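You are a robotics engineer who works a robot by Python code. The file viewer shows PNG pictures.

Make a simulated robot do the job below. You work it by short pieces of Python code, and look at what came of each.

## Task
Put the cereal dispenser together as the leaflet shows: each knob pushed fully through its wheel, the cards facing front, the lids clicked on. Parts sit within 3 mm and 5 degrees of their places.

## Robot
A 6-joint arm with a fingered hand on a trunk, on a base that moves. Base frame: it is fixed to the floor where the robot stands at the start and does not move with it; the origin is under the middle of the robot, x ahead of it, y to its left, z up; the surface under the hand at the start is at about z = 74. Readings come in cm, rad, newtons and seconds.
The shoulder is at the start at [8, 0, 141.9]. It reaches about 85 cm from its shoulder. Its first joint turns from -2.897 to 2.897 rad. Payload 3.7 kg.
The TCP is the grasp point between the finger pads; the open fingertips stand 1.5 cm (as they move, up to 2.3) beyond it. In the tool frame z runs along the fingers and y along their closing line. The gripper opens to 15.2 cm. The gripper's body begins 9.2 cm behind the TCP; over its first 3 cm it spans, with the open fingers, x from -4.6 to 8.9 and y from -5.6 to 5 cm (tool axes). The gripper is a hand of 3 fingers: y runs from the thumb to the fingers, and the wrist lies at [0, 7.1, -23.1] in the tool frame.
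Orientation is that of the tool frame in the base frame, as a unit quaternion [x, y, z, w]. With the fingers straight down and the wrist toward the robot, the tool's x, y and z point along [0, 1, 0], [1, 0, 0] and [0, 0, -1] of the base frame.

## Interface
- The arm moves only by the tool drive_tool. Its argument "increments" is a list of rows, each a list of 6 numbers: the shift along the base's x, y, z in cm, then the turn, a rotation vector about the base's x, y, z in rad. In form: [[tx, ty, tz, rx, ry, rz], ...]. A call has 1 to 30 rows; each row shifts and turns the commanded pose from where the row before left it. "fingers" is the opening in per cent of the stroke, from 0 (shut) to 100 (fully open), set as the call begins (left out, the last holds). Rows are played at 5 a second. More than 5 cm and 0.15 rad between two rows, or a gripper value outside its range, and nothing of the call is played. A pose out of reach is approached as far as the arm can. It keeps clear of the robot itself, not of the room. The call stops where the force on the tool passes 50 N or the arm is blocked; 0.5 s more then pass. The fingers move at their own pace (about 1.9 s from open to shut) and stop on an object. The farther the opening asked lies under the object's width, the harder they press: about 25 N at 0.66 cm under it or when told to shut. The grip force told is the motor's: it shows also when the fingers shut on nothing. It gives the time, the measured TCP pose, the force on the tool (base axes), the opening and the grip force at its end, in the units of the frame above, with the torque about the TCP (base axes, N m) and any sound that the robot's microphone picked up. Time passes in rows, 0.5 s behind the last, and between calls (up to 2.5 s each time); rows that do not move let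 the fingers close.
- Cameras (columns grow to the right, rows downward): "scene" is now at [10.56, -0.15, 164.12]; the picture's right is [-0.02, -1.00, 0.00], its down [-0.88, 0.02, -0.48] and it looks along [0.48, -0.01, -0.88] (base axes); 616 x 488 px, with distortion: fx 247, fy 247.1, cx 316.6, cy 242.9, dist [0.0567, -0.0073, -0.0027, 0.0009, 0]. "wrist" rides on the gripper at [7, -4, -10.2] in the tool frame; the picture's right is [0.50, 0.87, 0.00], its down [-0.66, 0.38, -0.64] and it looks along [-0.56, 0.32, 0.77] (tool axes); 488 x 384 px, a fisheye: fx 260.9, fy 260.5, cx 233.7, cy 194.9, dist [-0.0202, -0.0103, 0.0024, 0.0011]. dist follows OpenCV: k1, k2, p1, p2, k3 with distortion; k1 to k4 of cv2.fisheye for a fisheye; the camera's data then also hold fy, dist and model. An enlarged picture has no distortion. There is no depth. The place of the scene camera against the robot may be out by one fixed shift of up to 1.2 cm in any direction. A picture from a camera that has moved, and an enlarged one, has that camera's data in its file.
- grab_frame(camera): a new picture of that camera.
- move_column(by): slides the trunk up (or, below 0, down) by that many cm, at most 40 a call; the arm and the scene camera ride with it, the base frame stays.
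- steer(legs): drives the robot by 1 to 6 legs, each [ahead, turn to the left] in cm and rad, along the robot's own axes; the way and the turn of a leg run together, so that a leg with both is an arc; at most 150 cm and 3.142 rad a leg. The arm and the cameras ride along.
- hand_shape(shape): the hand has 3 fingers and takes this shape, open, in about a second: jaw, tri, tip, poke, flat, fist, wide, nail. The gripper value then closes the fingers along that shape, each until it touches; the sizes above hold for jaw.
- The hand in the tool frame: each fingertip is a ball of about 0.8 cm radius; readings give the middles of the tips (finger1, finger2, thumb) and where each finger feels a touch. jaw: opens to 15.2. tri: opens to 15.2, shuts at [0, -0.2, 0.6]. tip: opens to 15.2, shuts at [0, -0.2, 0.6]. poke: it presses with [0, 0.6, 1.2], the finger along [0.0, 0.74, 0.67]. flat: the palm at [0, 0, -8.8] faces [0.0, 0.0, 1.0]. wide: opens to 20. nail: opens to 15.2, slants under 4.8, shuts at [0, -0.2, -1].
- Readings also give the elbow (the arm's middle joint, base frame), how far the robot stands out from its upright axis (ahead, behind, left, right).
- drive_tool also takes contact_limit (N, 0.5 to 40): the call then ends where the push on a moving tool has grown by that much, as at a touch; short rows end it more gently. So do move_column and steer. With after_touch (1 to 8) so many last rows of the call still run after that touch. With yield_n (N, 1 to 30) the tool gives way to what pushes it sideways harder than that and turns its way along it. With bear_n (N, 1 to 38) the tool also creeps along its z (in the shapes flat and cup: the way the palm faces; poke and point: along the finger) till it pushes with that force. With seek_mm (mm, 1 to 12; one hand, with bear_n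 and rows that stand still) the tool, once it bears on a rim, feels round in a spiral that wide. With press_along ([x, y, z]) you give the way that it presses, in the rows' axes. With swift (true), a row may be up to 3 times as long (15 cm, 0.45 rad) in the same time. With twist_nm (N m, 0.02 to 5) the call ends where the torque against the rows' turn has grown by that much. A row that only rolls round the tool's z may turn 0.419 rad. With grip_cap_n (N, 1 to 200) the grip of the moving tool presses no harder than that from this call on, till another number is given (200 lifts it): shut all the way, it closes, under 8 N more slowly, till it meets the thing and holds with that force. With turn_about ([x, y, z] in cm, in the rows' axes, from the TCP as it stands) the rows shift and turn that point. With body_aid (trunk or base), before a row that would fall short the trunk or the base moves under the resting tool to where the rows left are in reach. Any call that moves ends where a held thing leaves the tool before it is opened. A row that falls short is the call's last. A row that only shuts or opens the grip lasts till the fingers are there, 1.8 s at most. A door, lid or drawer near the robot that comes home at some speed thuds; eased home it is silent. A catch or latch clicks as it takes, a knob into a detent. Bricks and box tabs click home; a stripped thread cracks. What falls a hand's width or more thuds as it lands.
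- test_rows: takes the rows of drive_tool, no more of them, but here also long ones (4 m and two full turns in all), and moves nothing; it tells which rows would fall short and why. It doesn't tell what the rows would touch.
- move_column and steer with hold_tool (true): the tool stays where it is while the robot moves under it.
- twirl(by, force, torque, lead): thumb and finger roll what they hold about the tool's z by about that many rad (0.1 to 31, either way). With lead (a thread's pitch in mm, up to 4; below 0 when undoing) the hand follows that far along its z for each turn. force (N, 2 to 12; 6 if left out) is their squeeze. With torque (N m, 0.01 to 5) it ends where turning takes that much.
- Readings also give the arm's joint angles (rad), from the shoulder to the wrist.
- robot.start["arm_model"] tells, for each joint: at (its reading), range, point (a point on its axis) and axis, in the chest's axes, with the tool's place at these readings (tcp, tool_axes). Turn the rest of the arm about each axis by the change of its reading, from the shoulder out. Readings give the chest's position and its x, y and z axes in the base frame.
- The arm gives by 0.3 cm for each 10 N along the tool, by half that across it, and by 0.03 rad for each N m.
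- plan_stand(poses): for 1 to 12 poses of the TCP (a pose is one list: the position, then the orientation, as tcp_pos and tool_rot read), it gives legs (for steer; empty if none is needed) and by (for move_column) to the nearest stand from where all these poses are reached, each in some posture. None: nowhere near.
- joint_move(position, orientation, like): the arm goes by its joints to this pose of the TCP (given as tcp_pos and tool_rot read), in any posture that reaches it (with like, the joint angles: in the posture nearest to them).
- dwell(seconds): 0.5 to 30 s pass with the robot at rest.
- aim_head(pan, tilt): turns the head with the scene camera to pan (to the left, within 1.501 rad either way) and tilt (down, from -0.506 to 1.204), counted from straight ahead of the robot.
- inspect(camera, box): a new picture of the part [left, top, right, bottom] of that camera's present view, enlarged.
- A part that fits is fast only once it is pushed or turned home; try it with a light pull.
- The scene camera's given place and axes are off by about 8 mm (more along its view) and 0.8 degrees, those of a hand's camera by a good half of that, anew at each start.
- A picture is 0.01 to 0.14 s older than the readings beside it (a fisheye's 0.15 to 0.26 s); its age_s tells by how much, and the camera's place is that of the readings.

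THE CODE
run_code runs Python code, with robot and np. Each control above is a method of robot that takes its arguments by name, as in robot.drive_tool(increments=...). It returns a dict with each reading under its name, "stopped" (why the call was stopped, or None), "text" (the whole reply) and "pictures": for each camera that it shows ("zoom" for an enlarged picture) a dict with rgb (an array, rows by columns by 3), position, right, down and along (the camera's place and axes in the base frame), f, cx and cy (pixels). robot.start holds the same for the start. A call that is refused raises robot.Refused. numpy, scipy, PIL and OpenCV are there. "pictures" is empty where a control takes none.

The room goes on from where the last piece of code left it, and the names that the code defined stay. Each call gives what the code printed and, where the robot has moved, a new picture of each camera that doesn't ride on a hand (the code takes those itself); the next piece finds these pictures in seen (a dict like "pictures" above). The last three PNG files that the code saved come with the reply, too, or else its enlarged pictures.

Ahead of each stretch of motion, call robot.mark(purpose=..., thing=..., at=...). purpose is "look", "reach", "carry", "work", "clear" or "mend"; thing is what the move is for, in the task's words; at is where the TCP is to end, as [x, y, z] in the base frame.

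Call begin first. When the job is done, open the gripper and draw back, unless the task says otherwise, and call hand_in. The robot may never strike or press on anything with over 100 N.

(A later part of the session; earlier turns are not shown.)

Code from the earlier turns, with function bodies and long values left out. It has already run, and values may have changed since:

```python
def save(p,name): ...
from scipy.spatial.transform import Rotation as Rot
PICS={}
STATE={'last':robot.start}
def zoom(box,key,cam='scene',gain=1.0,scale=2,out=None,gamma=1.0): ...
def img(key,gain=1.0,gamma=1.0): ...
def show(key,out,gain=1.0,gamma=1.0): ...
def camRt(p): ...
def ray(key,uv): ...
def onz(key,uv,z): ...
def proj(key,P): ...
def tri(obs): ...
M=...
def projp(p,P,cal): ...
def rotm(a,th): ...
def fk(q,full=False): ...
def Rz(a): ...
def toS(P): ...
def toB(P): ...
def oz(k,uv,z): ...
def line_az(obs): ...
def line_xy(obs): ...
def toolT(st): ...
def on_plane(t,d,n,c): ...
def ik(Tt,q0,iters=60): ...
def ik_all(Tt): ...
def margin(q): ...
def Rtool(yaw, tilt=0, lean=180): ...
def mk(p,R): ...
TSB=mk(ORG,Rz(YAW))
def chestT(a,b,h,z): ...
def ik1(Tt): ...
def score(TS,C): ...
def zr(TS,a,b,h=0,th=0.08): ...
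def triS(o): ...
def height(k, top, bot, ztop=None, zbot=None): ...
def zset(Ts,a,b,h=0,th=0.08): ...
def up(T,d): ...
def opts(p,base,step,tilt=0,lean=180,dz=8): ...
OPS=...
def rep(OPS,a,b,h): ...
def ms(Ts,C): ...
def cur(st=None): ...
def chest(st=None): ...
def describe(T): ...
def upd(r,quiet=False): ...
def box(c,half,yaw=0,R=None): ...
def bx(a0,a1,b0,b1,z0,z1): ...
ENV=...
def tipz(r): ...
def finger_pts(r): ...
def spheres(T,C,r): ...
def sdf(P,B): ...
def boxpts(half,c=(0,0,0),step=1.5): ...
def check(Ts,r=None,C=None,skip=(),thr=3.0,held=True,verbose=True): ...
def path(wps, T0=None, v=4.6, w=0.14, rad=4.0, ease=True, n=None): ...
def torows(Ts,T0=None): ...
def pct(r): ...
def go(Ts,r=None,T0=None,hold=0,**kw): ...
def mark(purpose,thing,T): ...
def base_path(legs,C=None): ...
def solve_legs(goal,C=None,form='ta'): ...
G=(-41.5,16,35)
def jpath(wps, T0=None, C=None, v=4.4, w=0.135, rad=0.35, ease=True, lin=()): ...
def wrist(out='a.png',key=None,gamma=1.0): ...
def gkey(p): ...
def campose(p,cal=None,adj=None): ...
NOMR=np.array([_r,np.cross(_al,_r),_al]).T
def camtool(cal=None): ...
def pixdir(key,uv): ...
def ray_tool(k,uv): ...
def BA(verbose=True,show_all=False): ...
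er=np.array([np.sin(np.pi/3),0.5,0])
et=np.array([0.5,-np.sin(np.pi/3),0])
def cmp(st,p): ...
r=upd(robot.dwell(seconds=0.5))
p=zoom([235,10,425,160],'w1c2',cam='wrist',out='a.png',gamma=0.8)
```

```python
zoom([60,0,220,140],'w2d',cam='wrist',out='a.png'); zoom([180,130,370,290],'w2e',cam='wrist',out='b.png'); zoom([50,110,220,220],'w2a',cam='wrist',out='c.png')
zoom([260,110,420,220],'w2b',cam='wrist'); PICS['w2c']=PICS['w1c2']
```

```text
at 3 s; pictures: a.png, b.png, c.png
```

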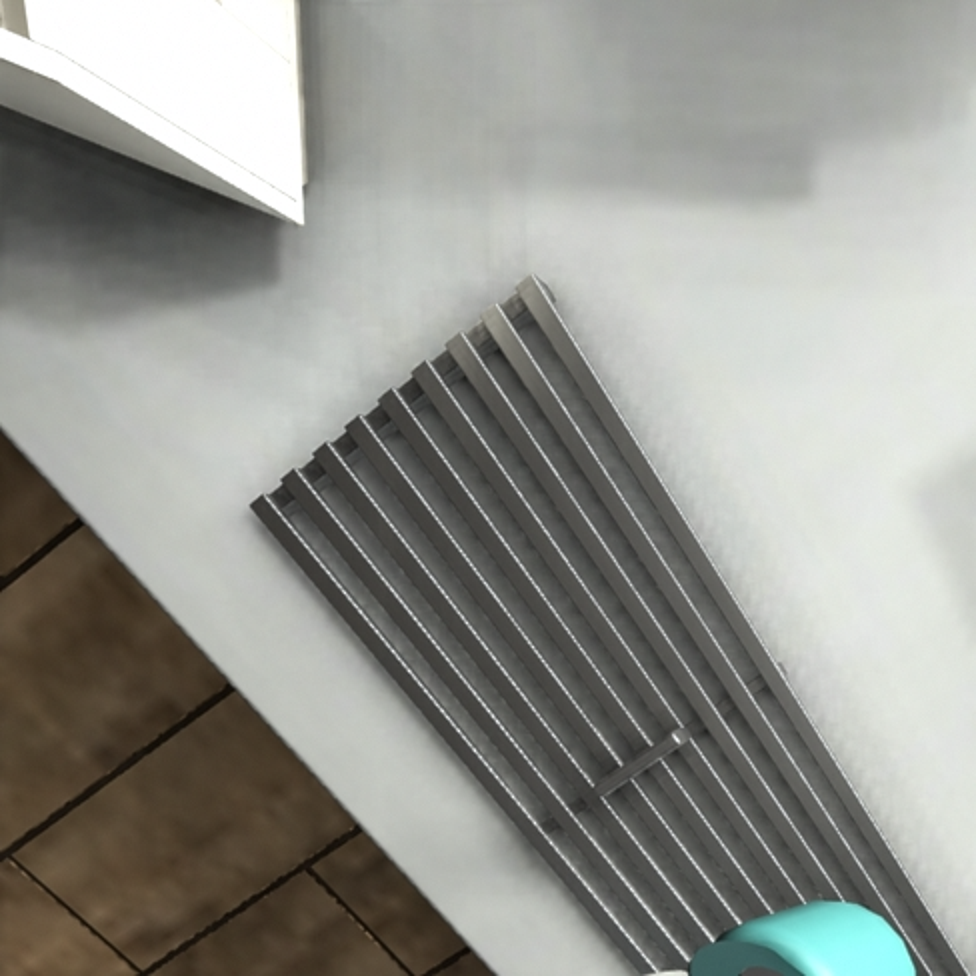

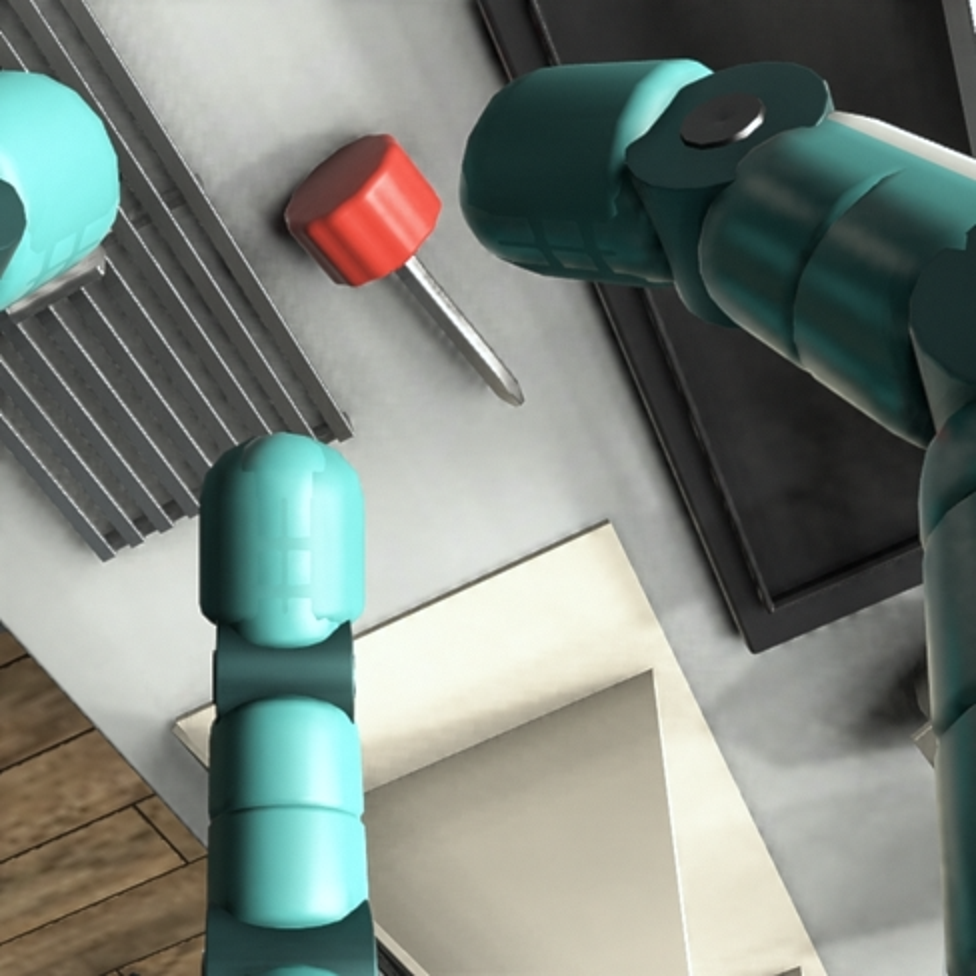

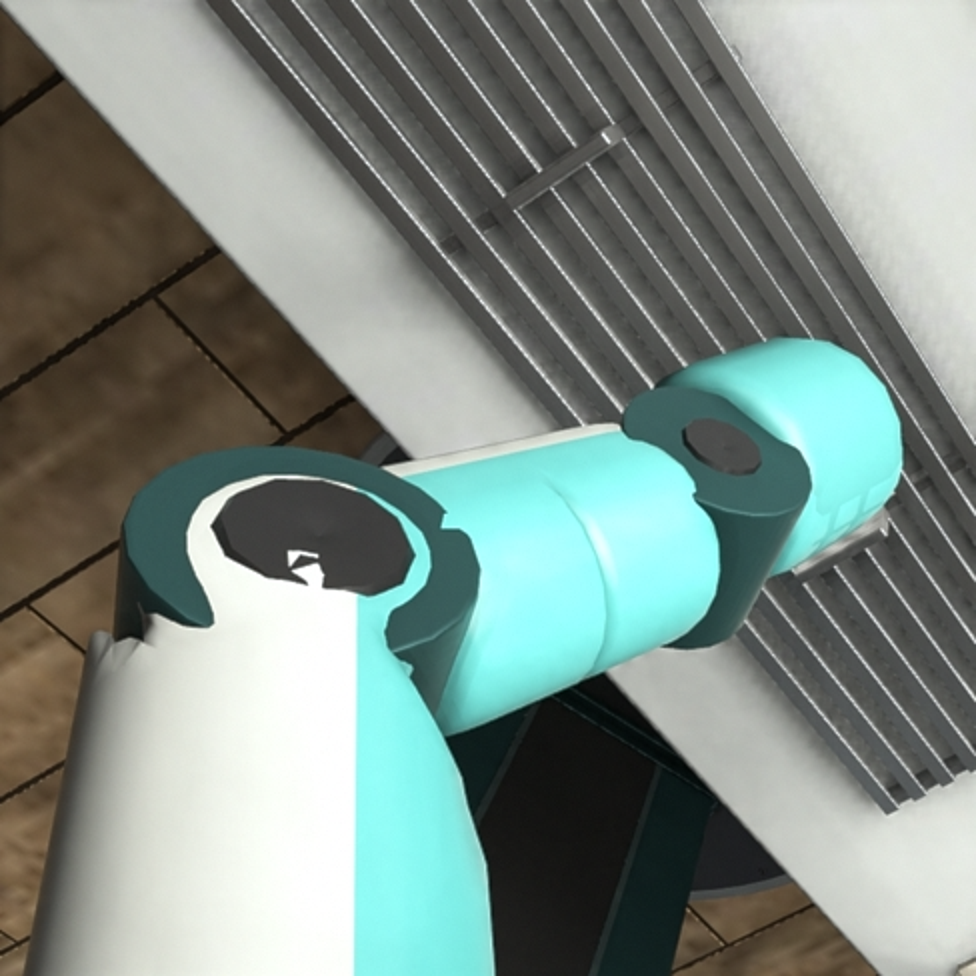

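```python
new={'base_FL':('w2c',(38,484)),'rim_FL':('w2c',(98,541)),'top_FL':('w2c',(381,275)),'k1tip':('w2e',(518,403)),'grille_BL':('w2d',(534,275)),'grille_FL':('w2d',(249,505)),'grille_FR':('w2e',(105,560)),
'hL_FL':('w2c',(509,467)),'hL_FR':('w2c',(536,679)),'hL_BR':('w2c',(736,575)),'hL_BL':('w2c',(739,337)),'base_FR':('w2e',(753,652)),'rim_FR':('w2e',(771,613)),'foot':('w2e',(610,521))}
for n in M: M[n]=[o for o in M[n] if not o[0].startswith('w1')]
for n,o in new.items(): M[n].append(o)
F2=[('w0l',(466,225)),('w2e',(282,540)),('w2e',(286,810))]
SIG={'wrist':(0.0015,0.07),'scene':(0.0015,0.05)}
BA(show_all=True)
for k,uv in [('w0j',(673,481)),('w0j',(592,720)),('w2a',(722,446)),('w2a',(313,535))]: print('thumb',on_plane(*ray_tool(k,uv),np.array([1,0,0.]),0.8))
for k,uv in [('w0k',(388,782)),('w0k',(453,906)),('w2e',(722,118)),('w2c',(545,940))]:
    Q=on_plane(*ray_tool(k,uv),et,0.8); print('f1',Q@er,Q[2])
```

```text
base_FL [-11.151  19.37   75.111] [0.4, 0.7, 0.1]
rim_FL [-10.073  16.826  75.737] [0.5, 0.5, 0.2]
top_FL [-4.766 19.474 86.923] [0.5, 2.0, 0.9]
top_BL [ 7.855 19.396 86.921] [1.0, 3.3]
top_FR [ -4.846 -20.493  86.928] [0.8, 2.2]
top_BR [  7.7   -20.609  86.929] [0.4, 2.0]
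h1a [-9.691 41.695 90.165] [1.1, 1.0]
h1b [-14.864  32.689  90.161] [1.0, 1.0]
h1c [-5.891 27.41  90.163] [0.4, 0.5]
h1d [-0.693 36.516 90.167] [0.8, 1.0]
ho2a [ 2.623 36.451 83.964] [0.8, 1.7]
ho2b [ 3.209 30.174 83.959] [1.1, 1.3]
ho2c [ 9.846 30.702 83.96 ] [0.6, 1.3]
ho2d [ 9.316 37.    83.961] [1.1, 1.4]
h2a [13.079 33.015 90.165] [0.8, 1.3]
h2b [11.409 22.707 90.166] [0.3, 0.7]
h2c [21.697 20.988 90.163] [0.6, 0.8]
cardYl [19.388 44.977 78.889] [0.2, 0.4]
cardYr [19.553 38.984 78.889] [0.4, 0.5]
k1tip [-15.226  -3.356  76.038] [1.2, 0.7, 0.9]
grille_BR [-20.719  -2.226  75.093] [0.5, 0.6]
grille_BL [-21.062  30.865  75.093] [0.3, 0.3]
grille_FL [-31.214  30.786  75.095] [0.8, 0.8]
grille_FR [-30.728  -2.326  75.093] [0.4, 0.3]
hL_FL [-2.73  14.639 86.925] [0.6, 0.5]
hL_FR [-2.78   9.352 86.927] [0.4, 0.4]
hL_BR [ 2.402  9.345 86.927] [1.9, 0.8]
hL_BL [ 2.439 14.619 86.927] [0.5, 0.4]
base_FR [-11.274 -20.278  75.109] [1.7, 0.7]
rim_FR [-10.157 -17.883  75.738] [0.1, 0.1]
foot [-14.099 -11.781  73.928] [0.6, 0.4]
ho1a [-24.871  42.65   83.961] [1.1, 0.6]
ho1b [-20.178  37.749  83.961] [0.3, 0.2]
ho1c [-24.86   33.381  83.964] [1.5, 1.0]
ho1d [-29.473  38.278  83.962] [0.2, 0.1]
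tray_NL [-25.005  56.006  75.656] [0.0, 0.0]
tab_a [-24.355   8.231  76.827] [0.0, 0.0]
tab_b [-27.413   8.182  76.813] [0.5, 0.5]
{'wrist': array([-0.004,  0.007,  0.004, -0.412,  0.091,  0.337]), 'scene': array([ 0.004, -0.003,  0.004, -0.416, -0.42 , -1.564])} cost 15.1
sd [0.002 0.003 0.004 0.077 0.233 0.333 0.003 0.005 0.005 0.423 0.33  0.484]
scene [ 10.55  -0.17 164.15] [-0.254  0.014 -0.056] [ 0.001 -0.003 -0.001]
scene [ 10.56  -0.15 164.12] [ 0.323 -0.084  0.025] [-0.002  0.005  0.004]
wrist [ 39.3   48.34 116.05] [-0.157 -0.592 -0.738] [-0.001 -0.024  0.044]
wrist [ 53.66  17.72 108.58] [ 0.084 -0.097  0.644] [ 0.002  0.022 -0.051]
thumb [ 0.8   -8.307 -1.333]
thumb [ 0.8   -7.134 -4.615]
thumb [ 0.8   -4.033 -1.177]
thumb [ 0.8   -6.083 -4.079]
f1 8.269176018460247 -1.3640366843459404
f1 7.1362610892206675 -4.767530245879217
f1 4.728157721103824 -0.726749792783222
f1 5.86644032682511 -4.15747806659801
at 3 s; pictures: none, as the robot has not moved
```

```python
def finger_pts(r):
    z=0.58
    D=(np.interp(r,[0.8,3,8.42,12],[2.3,4.4,8.3,11]),np.interp(r,[0.8,3,8.42,12],[-0.6,-1.0,-1.3,-2]))
    P=(np.interp(r,[0.8,3,8.42,12],[5.0,6.0,7.15,8.5]),np.interp(r,[0.8,3,8.42,12],[-3.2,-4.1,-4.65,-5.5]))
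    D=np.array(D);P=np.array(P);Mc=np.array([3.6,-9.0]);Tp=np.array([r,z])
    return [(r,z,0.82),(*((Tp+D)/2),0.9),(*D,0.95),(*((2*D+P)/3),0.95),(*((D+2*P)/3),0.95),(*P,1.1),(*((2*P+Mc)/3),1.1),(*((P+2*Mc)/3),1.15),(*Mc,1.3)]
legs=solve_legs(G,form='aa'); Cs=base_path(legs); Trel=np.linalg.inv(chest())@cur(); check([C@Trel for C in Cs],C=Cs,thr=12)
mark('reach','tray',mk([-8,56.3,76],np.eye(3)))
r=upd(robot.steer(legs=legs))
```

```text
n=20 min margin 0.12 at 2 q=[-0.117  0.363  0.     1.677  0.766 -1.884  1.669] maxjump 0.00 end q=[-0.117  0.363  0.     1.677  0.766 -1.884  1.669] clear: {'h1': (9.2, 'fing0', 2), 'fridge': (9.09, 'cam', 15)}
t=8.3 p=[-22.43  26.75  97.03] psi=-42.5 tilt=9.9 lean=-131 F=[-0.2  0.9  0.7] M=[ 0.04  0.01 -0.03] w=4.41 g=0.1 stop=stopped in leg 1: the robot was blocked (the scanner: something stands in the base's way); the commanded pose is now the measured one
   q [-0.119, 0.358, 0.0, 1.679, 0.763, -1.881, 1.665] base [-57.7 -10.6 141.8] 32.4 tips [[2.55, 1.41, 0.59], [-2.61, 1.49, 0.57], [0.05, -3.04, 0.56]] ['stops so far: 1', "stopped in leg 1: the robot was blocked (the scanner: something stands in the base's way); the commanded pose is now the measured one"]
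at 8 s; pictures: scene
```

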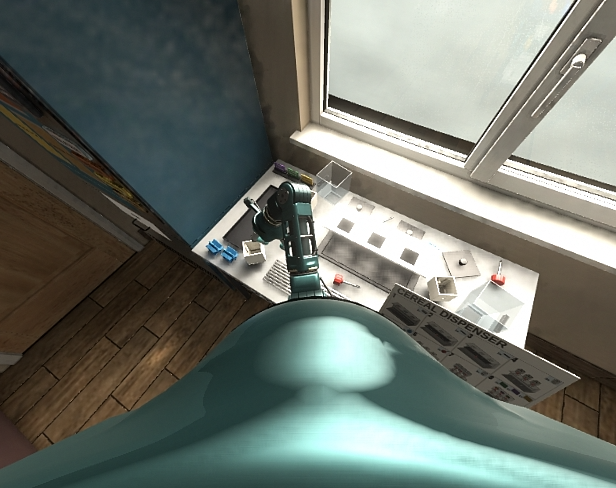

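```python
zoom([180,235,290,325],'s2a',out='a.png',gamma=0.5)
show('s1b','b.png',gamma=0.45); show('s0g','c.png',gamma=0.6)
for z in [5,10,15,20,25,30,60,70]: print(z,oz('s1b',(0,735),z),oz('s1b',(520,880),z),'|',oz('s1b',(0,668),z))
```

```text
5 [-27.734  66.785   5.   ] [-27.482  40.321   5.   ] | [-24.785  68.263   5.   ]
10 [-28.484  64.419  10.   ] [-28.24   38.779  10.   ] | [-25.627  65.851  10.   ]
15 [-29.234  62.053  15.   ] [-28.998  37.236  15.   ] | [-26.469  63.439  15.   ]
20 [-29.984  59.688  20.   ] [-29.756  35.693  20.   ] | [-27.311  61.027  20.   ]
25 [-30.735  57.322  25.   ] [-30.514  34.151  25.   ] | [-28.152  58.615  25.   ]
30 [-31.485  54.956  30.   ] [-31.272  32.608  30.   ] | [-28.994  56.203  30.   ]
60 [-35.985  40.76   60.   ] [-35.82   23.352  60.   ] | [-34.045  41.732  60.   ]
70 [-37.486  36.028  70.   ] [-37.336  20.267  70.   ] | [-35.729  36.908  70.   ]
at 8 s; pictures: a.png, b.png, c.png
```

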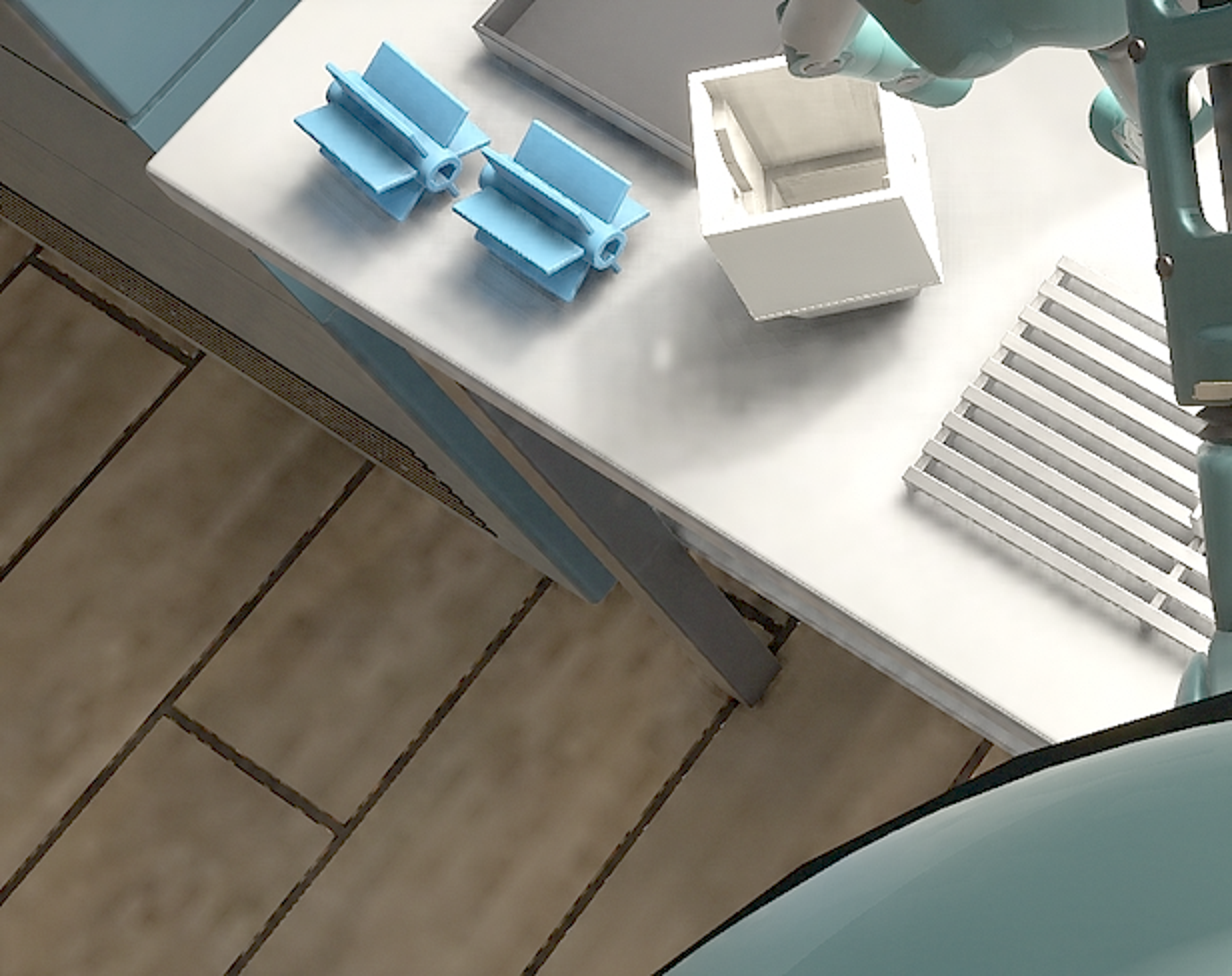

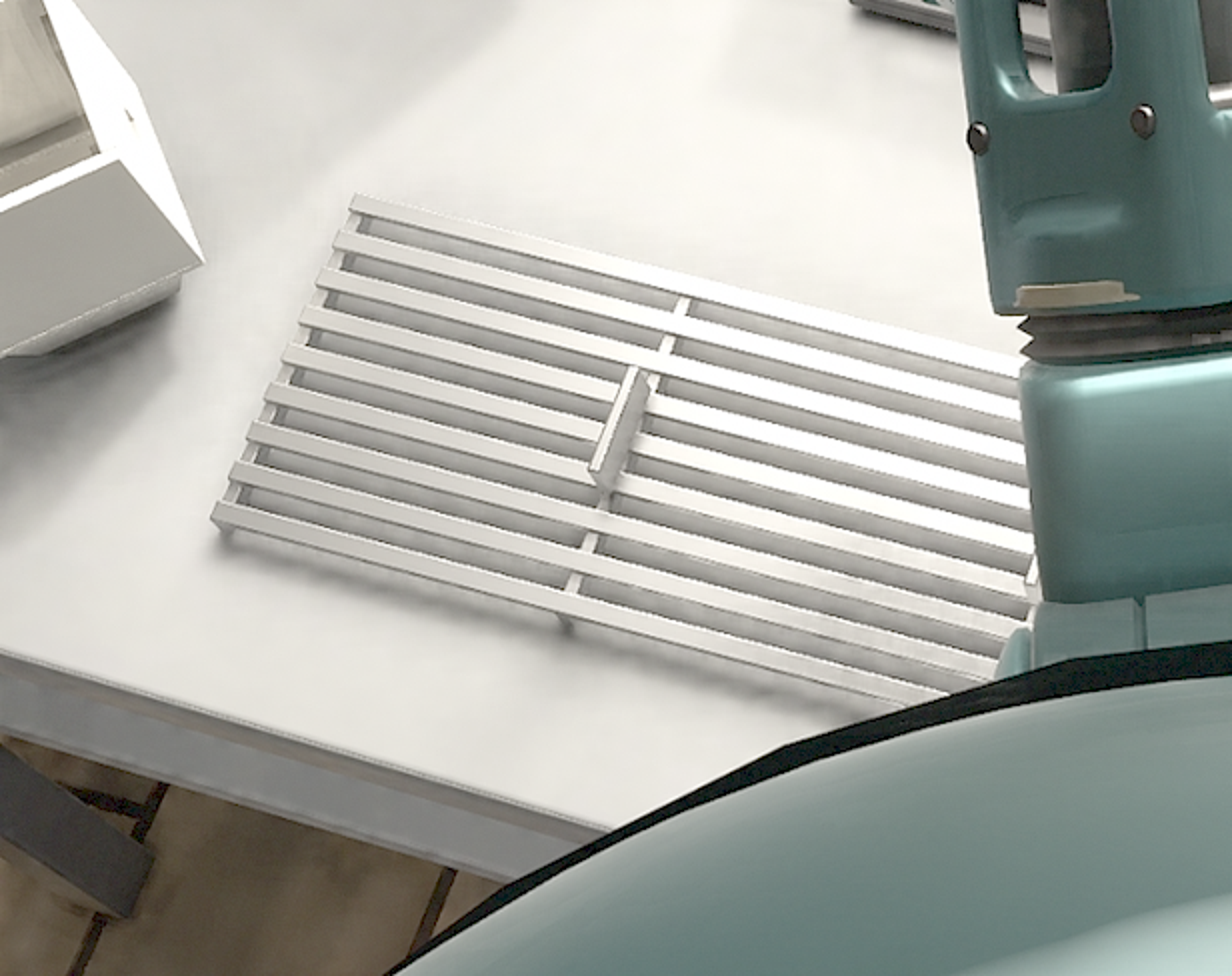

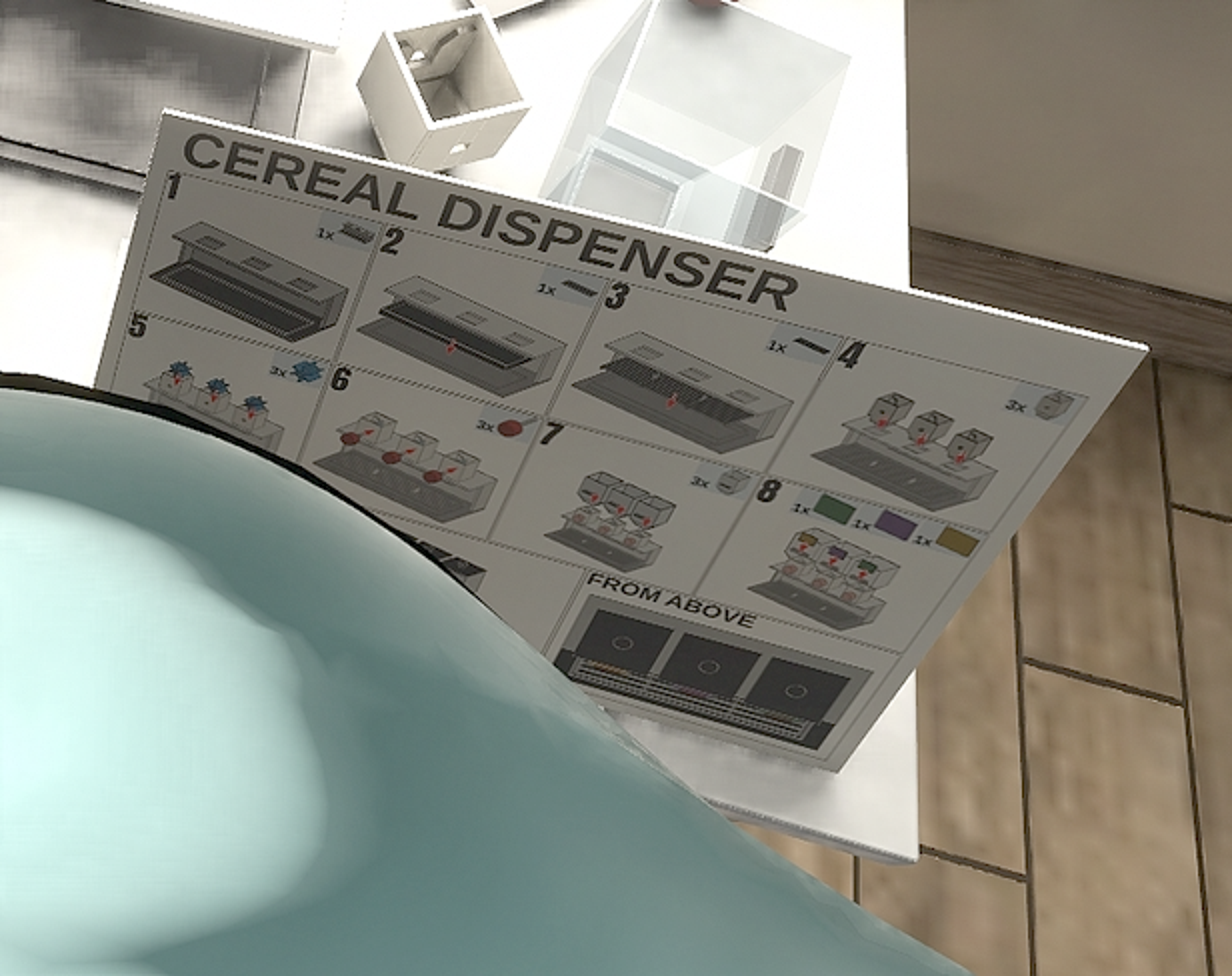

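```python
ENV['top']=bx(-4.8,7.9,-20.6,19.5,85.8,86.9); ENV['base']=bx(-11.3,7.9,-20.5,19.5,74,75.1); ENV['back']=bx(3,7.9,-20.5,19.5,74,86)
ENV['fridge']=bx(-36,35,72,140,0,200)
print('fridge foot',oz('s2a',(595,603),0),oz('s2a',(500,540),0),'leg',oz('s2a',(750,707),0))
def zset(Ts,a,b,h=0,th=0.1):
    return [z for z in range(104,148,2) if all(score(T,chestT(a,b,h,z))[0]>th for T in Ts)]
def rot_about(T,deg,p=None):
    p=T[:3,3] if p is None else np.array(p,float); R=Rz(np.radians(deg)); return mk(R@(T[:3,3]-p)+p,R@T[:3,:3])
Rpick=Rtool(-30,10,180); Rpl=rotm(np.array([0,-1.,0]),np.radians(8))@Rz(np.pi/2)@Rpick
OPS['tray pick']={-30:[mk([-8,56,76],Rpick)],-31:[mk([-8,56,76],Rtool(-30))],-90:[mk([-8,56,76],Rtool(-90))]}
OPS['tray place']={60:[mk([-9.3,-.5,77],Rpl),mk([-15,0,82],Rpl)],59:[mk([-9.3,-.5,77],Rtool(60,8)),mk([-15,0,82],Rtool(60,8))],0:[mk([-9.3,-.5,77],Rtool(0,10)),mk([-15,0,82],Rtool(0,10))]}
for b,h in [(14,25),(20,20),(20,0),(26,10),(26,-20),(10,0),(20,90),(5,90)]: rep(OPS,-58,b,h)
```

```text
fridge foot [-33.11  72.1    0.  ] [-33.002  80.102   0.   ] leg [-33.341  59.395   0.   ]
== -58 14 25
  tray pick  -90:104-126 -30:114-116
  tray place  59:132-140 60:132-140
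  gr pick  -120:132-146
  gr place  -120:124-140 120:112-146
  ho1  -166:128-146 -106:128-146 -46:146-146 134:142-146
  ho2  -115:104-128 125:104-120
  ho3 
  L  -120:132-146 120:128-146
  M  -180:124-146 -120:132-142 120:122-146
  R  -180:104-142 120:104-142
  w1  -180:128-146 -60:130-146
  w2  -180:126-144 -60:124-146
  w3 
== -58 20 20
  tray pick  -90:104-130 -30:120-126
  tray place  59:128-138 60:130-138
  gr pick  -120:138-146
  gr place  -120:124-138 120:108-144
  ho1  -166:130-146 -106:130-146 134:140-146
  ho2  -115:106-130 125:110-126
  ho3 
  L  -120:134-146 120:126-146
  M  -180:116-146 -120:132-138 120:118-146
  R  -180:104-136 120:104-138
  w1  -180:128-146 -120:146-146 -60:134-146
  w2  -180:128-146 -60:128-146
  w3 
== -58 20 0
  tray pick  -90:104-130 -30:118-122
  tray place  59:130-140 60:132-140
  gr pick  -120:136-146
  gr place  -120:124-140 120:110-146
  ho1  -166:128-146 -106:130-146 134:142-146
  ho2  -115:104-130 125:112-126
  ho3 
  L  -120:134-146 120:128-146
  M  -180:118-146 -120:134-142 60:138-138 120:120-146
  R  -180:104-140 120:104-142
  w1  -180:128-146 -60:132-146
  w2  -180:128-146 -60:126-146
  w3 
== -58 26 10
  tray pick  -90:106-134 -30:124-130
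  tray place  59:126-136 60:128-134
  gr pick  -120:142-146
  gr place  -120:124-134 120:106-142
  ho1  -166:144-146 -106:132-146 134:138-146
  ho2  -115:110-130 125:112-130
  ho3 
  L  -180:132-146 -120:134-146 120:124-146
  M  -180:110-146 -120:130-132 60:130-130 120:110-146
  R  -180:112-126 120:106-130
  w1  -180:128-146 -120:130-146 -60:136-146
  w2  -180:128-146 -60:132-146
  w3 
== -58 26 -20
  tray pick  -90:104-132 -30:120-126
  tray place  59:128-138 60:130-138
  gr pick  -120:138-146
  gr place  -120:124-138 120:108-144
  ho1  -166:130-146 -106:130-146 134:140-146
  ho2  -115:106-130 125:110-126
  ho3 
  L  -180:146-146 -120:134-146 120:126-146
  M  -180:114-146 -120:132-136 60:134-134 120:116-146
  R  -180:104-134 120:104-136
  w1  -180:128-146 -120:144-146 -60:134-146
  w2  -180:128-146 -60:128-146
  w3 
== -58 10 0
  tray pick  -90:104-114
  tray place  59:136-142 60:136-142
  gr pick  120:134-146
  gr place  -120:122-144 120:114-146
  ho1  -166:126-146 -106:126-146 -46:140-146 134:144-146
  ho2  -175:104-128 -115:104-124
  ho3  -151:104-118 89:104-124
  L  -120:130-146 120:132-146
  M  -120:134-146 120:126-146
  R  -180:116-146 -120:132-138 60:136-136 120:118-146
  w1  -180:126-144 -60:124-146
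  w2  -180:122-138 -60:118-140
  w3 
== -58 20 90
  tray pick  -90:104-124
  tray place  59:122-126 60:122-122
  gr pick  -120:136-146 120:122-146
  gr place  -120:114-122 120:104-134
  ho1  -106:132-146 134:134-146
  ho2 
  ho3 
  L  -180:126-142 -120:112-126 120:104-138
  M  -180:108-128 120:112-126
  R 
  w1  -180:124-146 -120:124-146 -60:138-146 120:142-146
  w2  -180:124-146 -120:130-146 -60:132-146 120:144-144
  w3 
== -58 5 90
  tray pick 
  tray place  59:132-132 60:132-132
  gr pick  -120:128-146 120:128-146
  gr place  -120:114-136 120:106-140
  ho1  -166:124-146 -106:124-146 -46:142-146 134:138-146
  ho2 
  ho3 
  L  -120:116-138 120:116-138
  M  -180:136-142 -120:114-130 120:104-138
  R  -180:104-132 120:108-130
  w1  -180:122-144 -60:126-142
  w2  -180:118-138 -60:120-136
  w3
at 8 s; pictures: none, as the robot has not moved
```

```python
def hd(C): return np.degrees(np.arctan2(C[1,0],C[0,0]))
def sim_legs(legs,holds,T=None,C=None,thr=6,r=None):
    T=cur() if T is None else T; C=chest() if C is None else C; Ts=[];Cs=[]
    for leg,hold in zip(legs,holds):
        cs=base_path([leg],C); rel=np.linalg.inv(C)@T
        Ts+=[T if hold else c@rel for c in cs]; Cs+=cs; C=cs[-1]; T=Ts[-1]
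    check(Ts,C=Cs,thr=thr,r=r); print('end',describe(T),C[:3,3],hd(C)); return T,C
C=chest(); goal=np.array([-58.3,16.5]); d=goal-C[:2,3]; ang=np.degrees(np.arctan2(d[1],d[0]))
legs=[[0,float(np.radians(ang-hd(C)))],[float(np.linalg.norm(d)),0],[0,float(np.radians(25-ang))]]
print(legs); T1,C1=sim_legs(legs,[1,0,1])
```

```text
[[0, 1.0274537870232392], [27.072384406721305, 0], [0, -1.1560044248092203]]
n=30 min margin 0.06 at 7 q=[ 0.85   0.42   0.     1.579  0.784 -1.945  1.536] maxjump 0.14 end q=[-0.271  0.361  0.     1.676  0.757 -1.865  1.681] clear: {}
end p=[-23.02  53.82  97.03] psi=-42.5 tilt=9.9 lean=-131 [-58.3    16.5   141.769] 24.999999964289252
at 8 s; pictures: none, as the robot has not moved
```

```python
mark('reach','tray',mk([-8,56.3,76],np.eye(3)))
r=upd(robot.steer(legs=[legs[0]],hold_tool=True))
if not r['stopped']:
    r=upd(robot.steer(legs=[legs[1]]))
if not r['stopped']:
    r=upd(robot.steer(legs=[[0,float(np.radians(25-hd(chest())))]],hold_tool=True))
```

```text
t=17.1 p=[-21.89  26.29  97.24] psi=-43.1 tilt=10.1 lean=-132 F=[ 0.   0.3 -1.4] M=[-0.02  0.   -0.02] w=4.41 g=0.0 stop=None
   q [1.075, 0.463, 0.0, 1.504, 0.778, -1.937, 1.497] base [-57.7 -10.6 141.8] 90.5 tips [[2.55, 1.41, 0.59], [-2.61, 1.49, 0.57], [0.05, -3.04, 0.56]] ['stops so far: 1']
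t=19.4 p=[-22.33  53.25  97.01] psi=-42.9 tilt=9.9 lean=-130 F=[1.1 0.1 0.2] M=[ 0.02  0.01 -0.01] w=4.41 g=0.0 stop=None
   q [1.075, 0.461, 0.0, 1.506, 0.778, -1.937, 1.497] base [-58.   16.2 141.9] 90.7 tips [[2.55, 1.41, 0.59], [-2.61, 1.49, 0.57], [0.05, -3.04, 0.56]] ['stops so far: 1']
t=29.4 p=[-22.13  52.97  97.15] psi=-43.4 tilt=10.0 lean=-132 F=[-1.3  0.8  0.8] M=[0.02 0.02 0.  ] w=4.41 g=0.0 stop=None
   q [-0.264, 0.361, 0.0, 1.674, 0.756, -1.862, 1.679] base [-58.   15.9 142. ] 24.6 tips [[2.55, 1.41, 0.59], [-2.61, 1.49, 0.57], [0.05, -3.04, 0.56]] ['stops so far: 1']
at 29 s; pictures: scene
```

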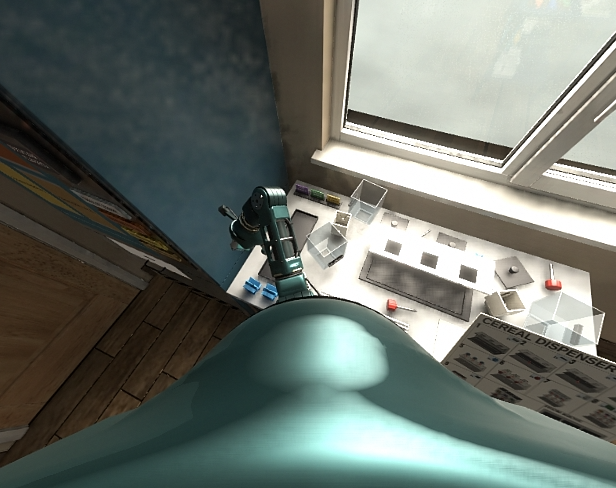

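```python
r=upd(robot.dwell(seconds=0.5),quiet=True)
wrist('a.png')
def zoomat(P,key,cam='wrist',size=100,out=None,gamma=1.0,gain=1.0):
    # P in S frame; finds the pixel in the raw picture and enlarges round it
    p=dict(robot.grab_frame(camera=cam)['pictures'][cam]); p['cam']=cam
    R,t=campose(p); q=(toB(P)-t)@R
    if cam=='wrist':
        rr=np.hypot(q[0],q[1]); th=np.arctan2(rr,q[2]); k=p['dist']; thd=th*(1+k[0]*th**2+k[1]*th**4+k[2]*th**6+k[3]*th**8)
        u=p['f']*thd*q[0]/rr+p['cx']; v=p['fy']*thd*q[1]/rr+p['cy']; W,H=488,384; sx=sy=size/2
    else:
        x,y=q[0]/q[2],q[1]/q[2]; r2=x*x+y*y; k=p['dist']; f=1+k[0]*r2+k[1]*r2*r2
        u=p['f']*x*f+p['cx']; v=p['fy']*y*f+p['cy']; W,H=616,488; sx=size/2; sy=size*0.4
    u=np.clip(u,sx,W-sx); v=np.clip(v,sy,H-sy)
    return zoom([u-sx,v-sy,u+sx,v+sy],key,cam=cam,out=out,gamma=gamma,gain=gain)
zoomat([-30,52,76],'w3a',size=140,out='b.png')
zoomat([-8,45,78],'s3a',cam='scene',size=110,out='c.png')
```

```text
at 30 s; pictures: scene, a.png, b.png, c.png
```

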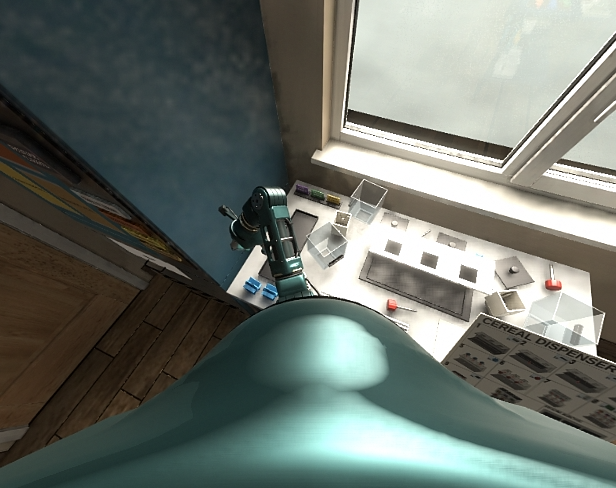

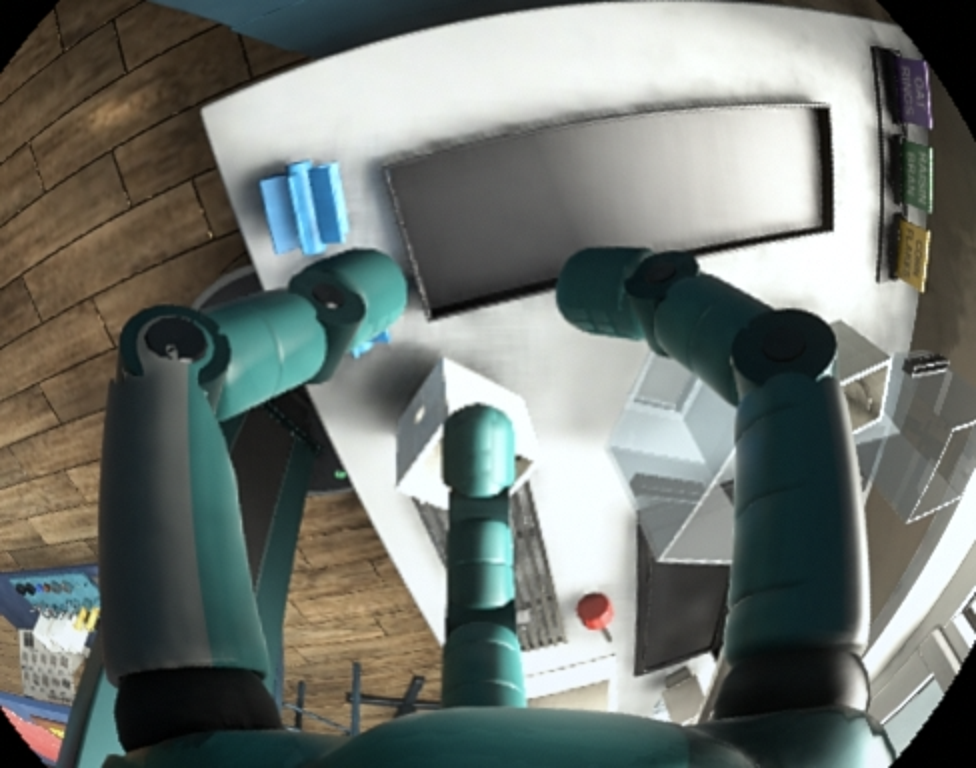

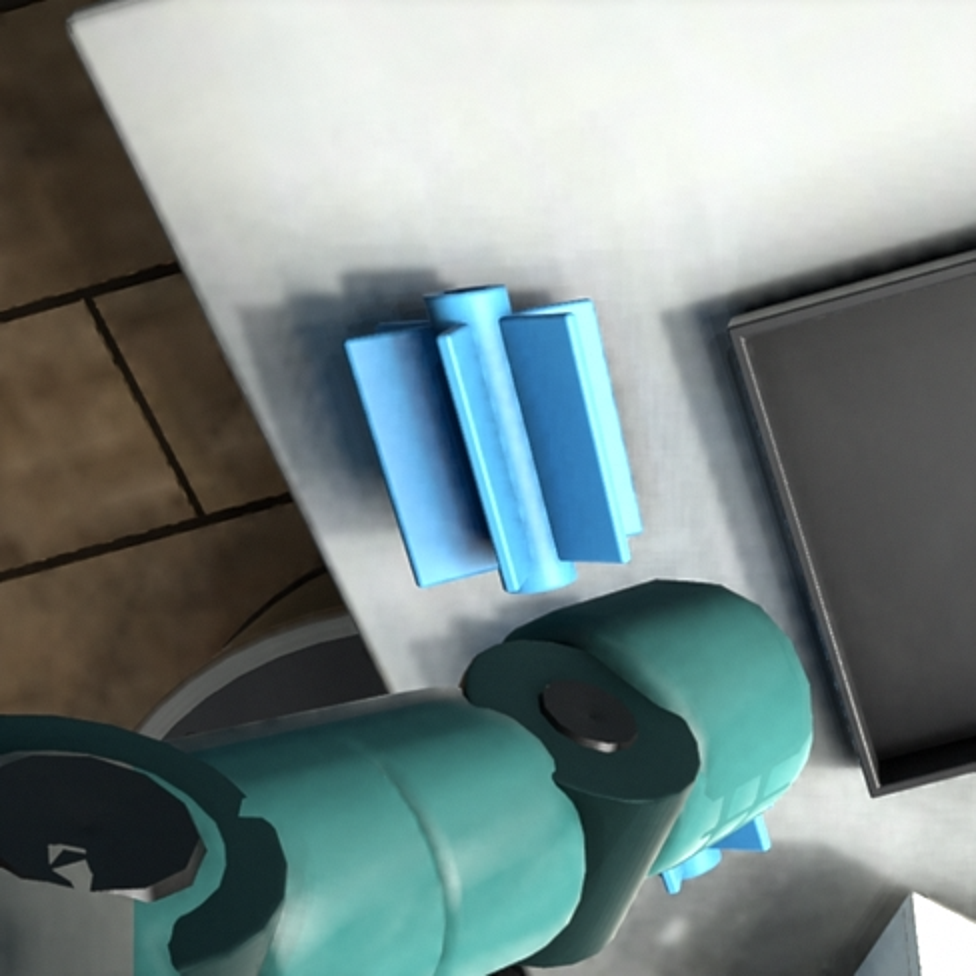

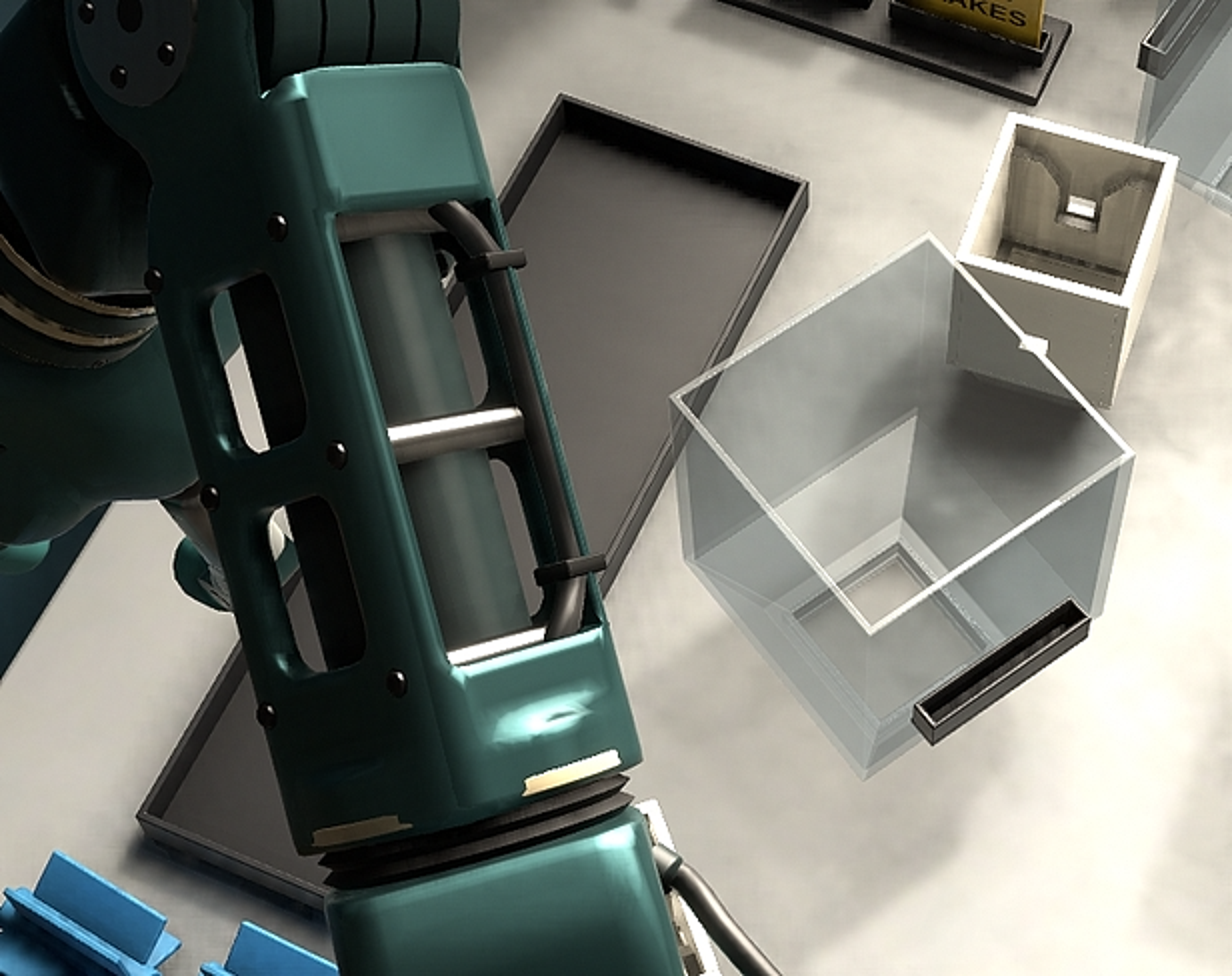

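```python
zoomat([10,50,76],'w3b',size=120,out='a.png',gamma=0.8)
zoomat([0,3,84],'s3b',cam='scene',size=130,out='b.png')
zoomat([-16,0,76],'w3c',size=100,out='c.png')
zoomat([8,-33,80],'s3c',cam='scene',size=130); zoomat([15,5,78],'s3d',cam='scene',size=90); zoomat([17,38,80],'s3e',cam='scene',size=110); zoomat([-29,50,76],'s3f',cam='scene',size=60)
```

```text
at 30 s; pictures: a.png, b.png, c.png
```

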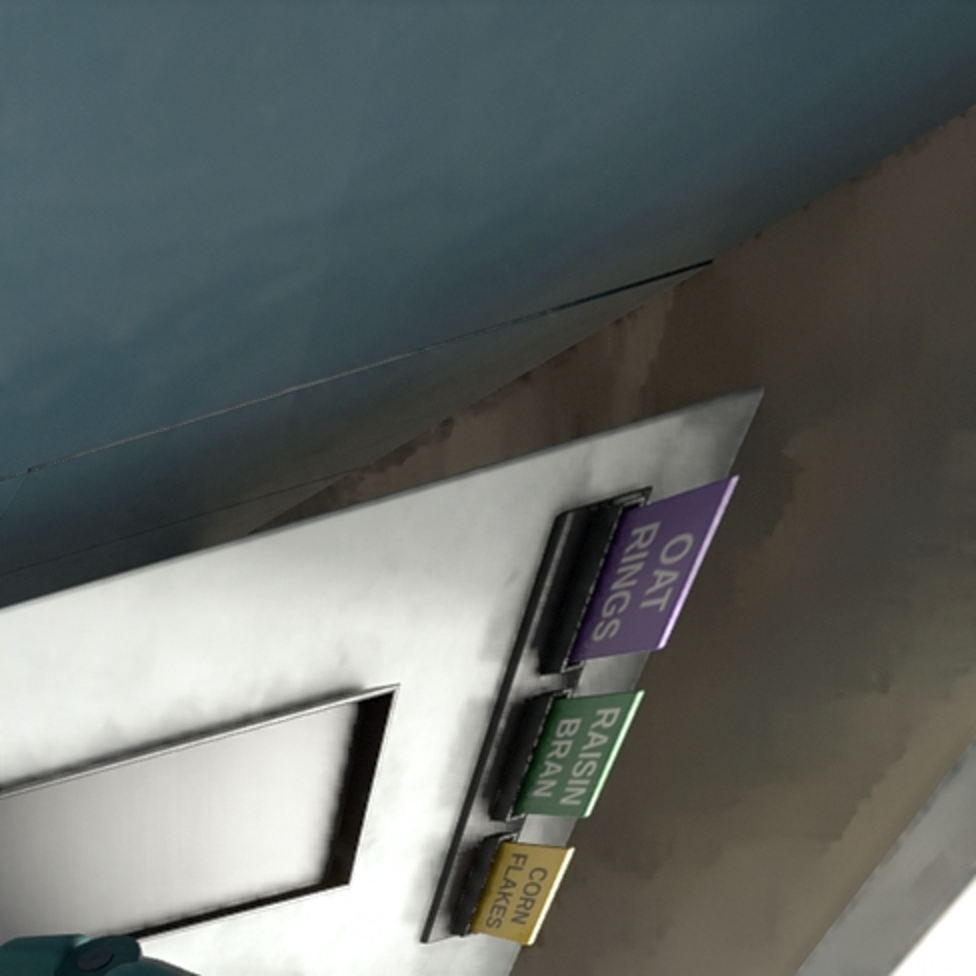

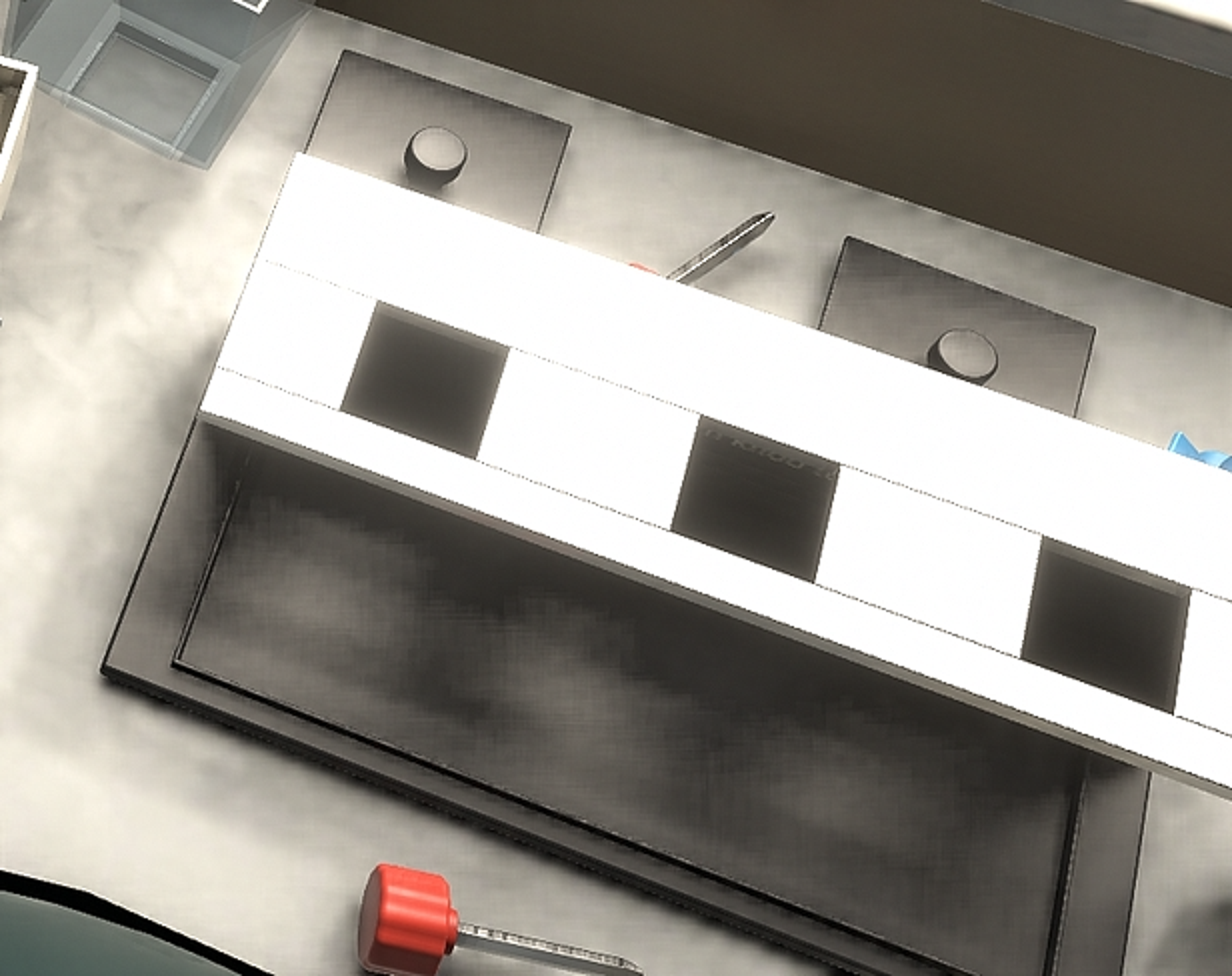

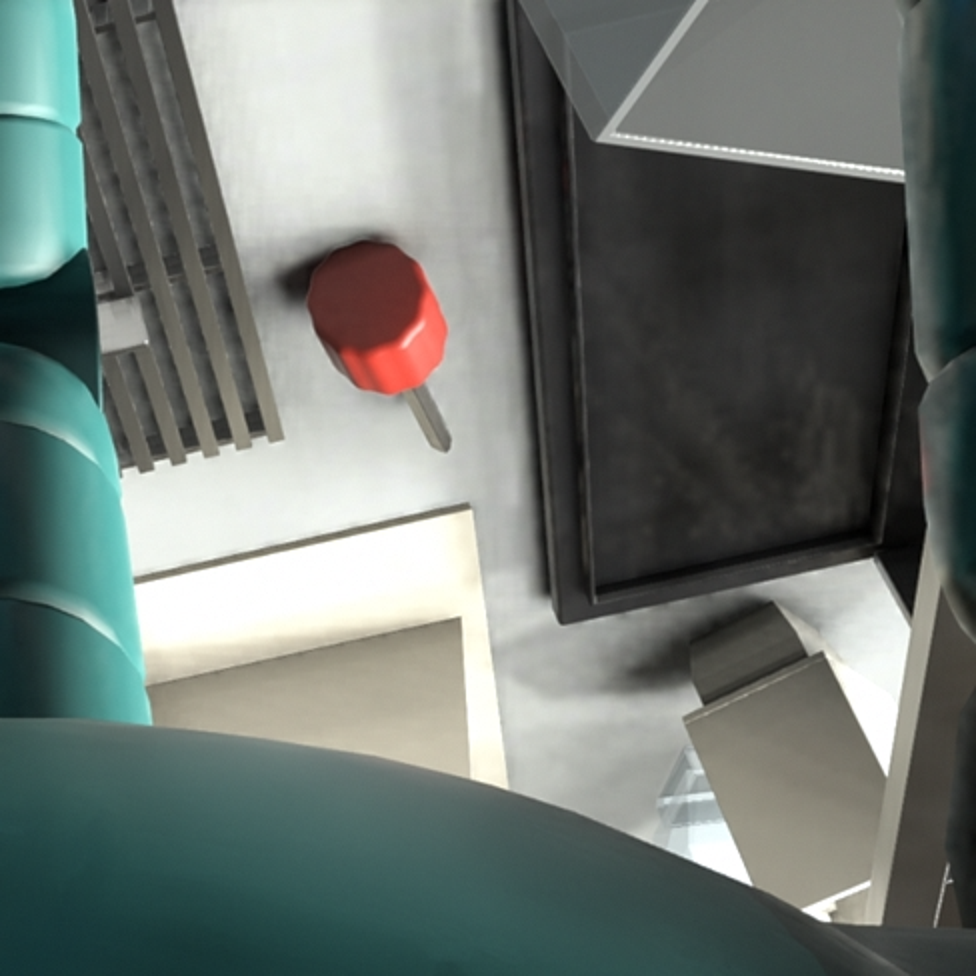

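```python
show('s3c','a.png');show('s3d','b.png');show('s3e','c.png')
```

```text
at 30 s; pictures: a.png, b.png, c.png
```

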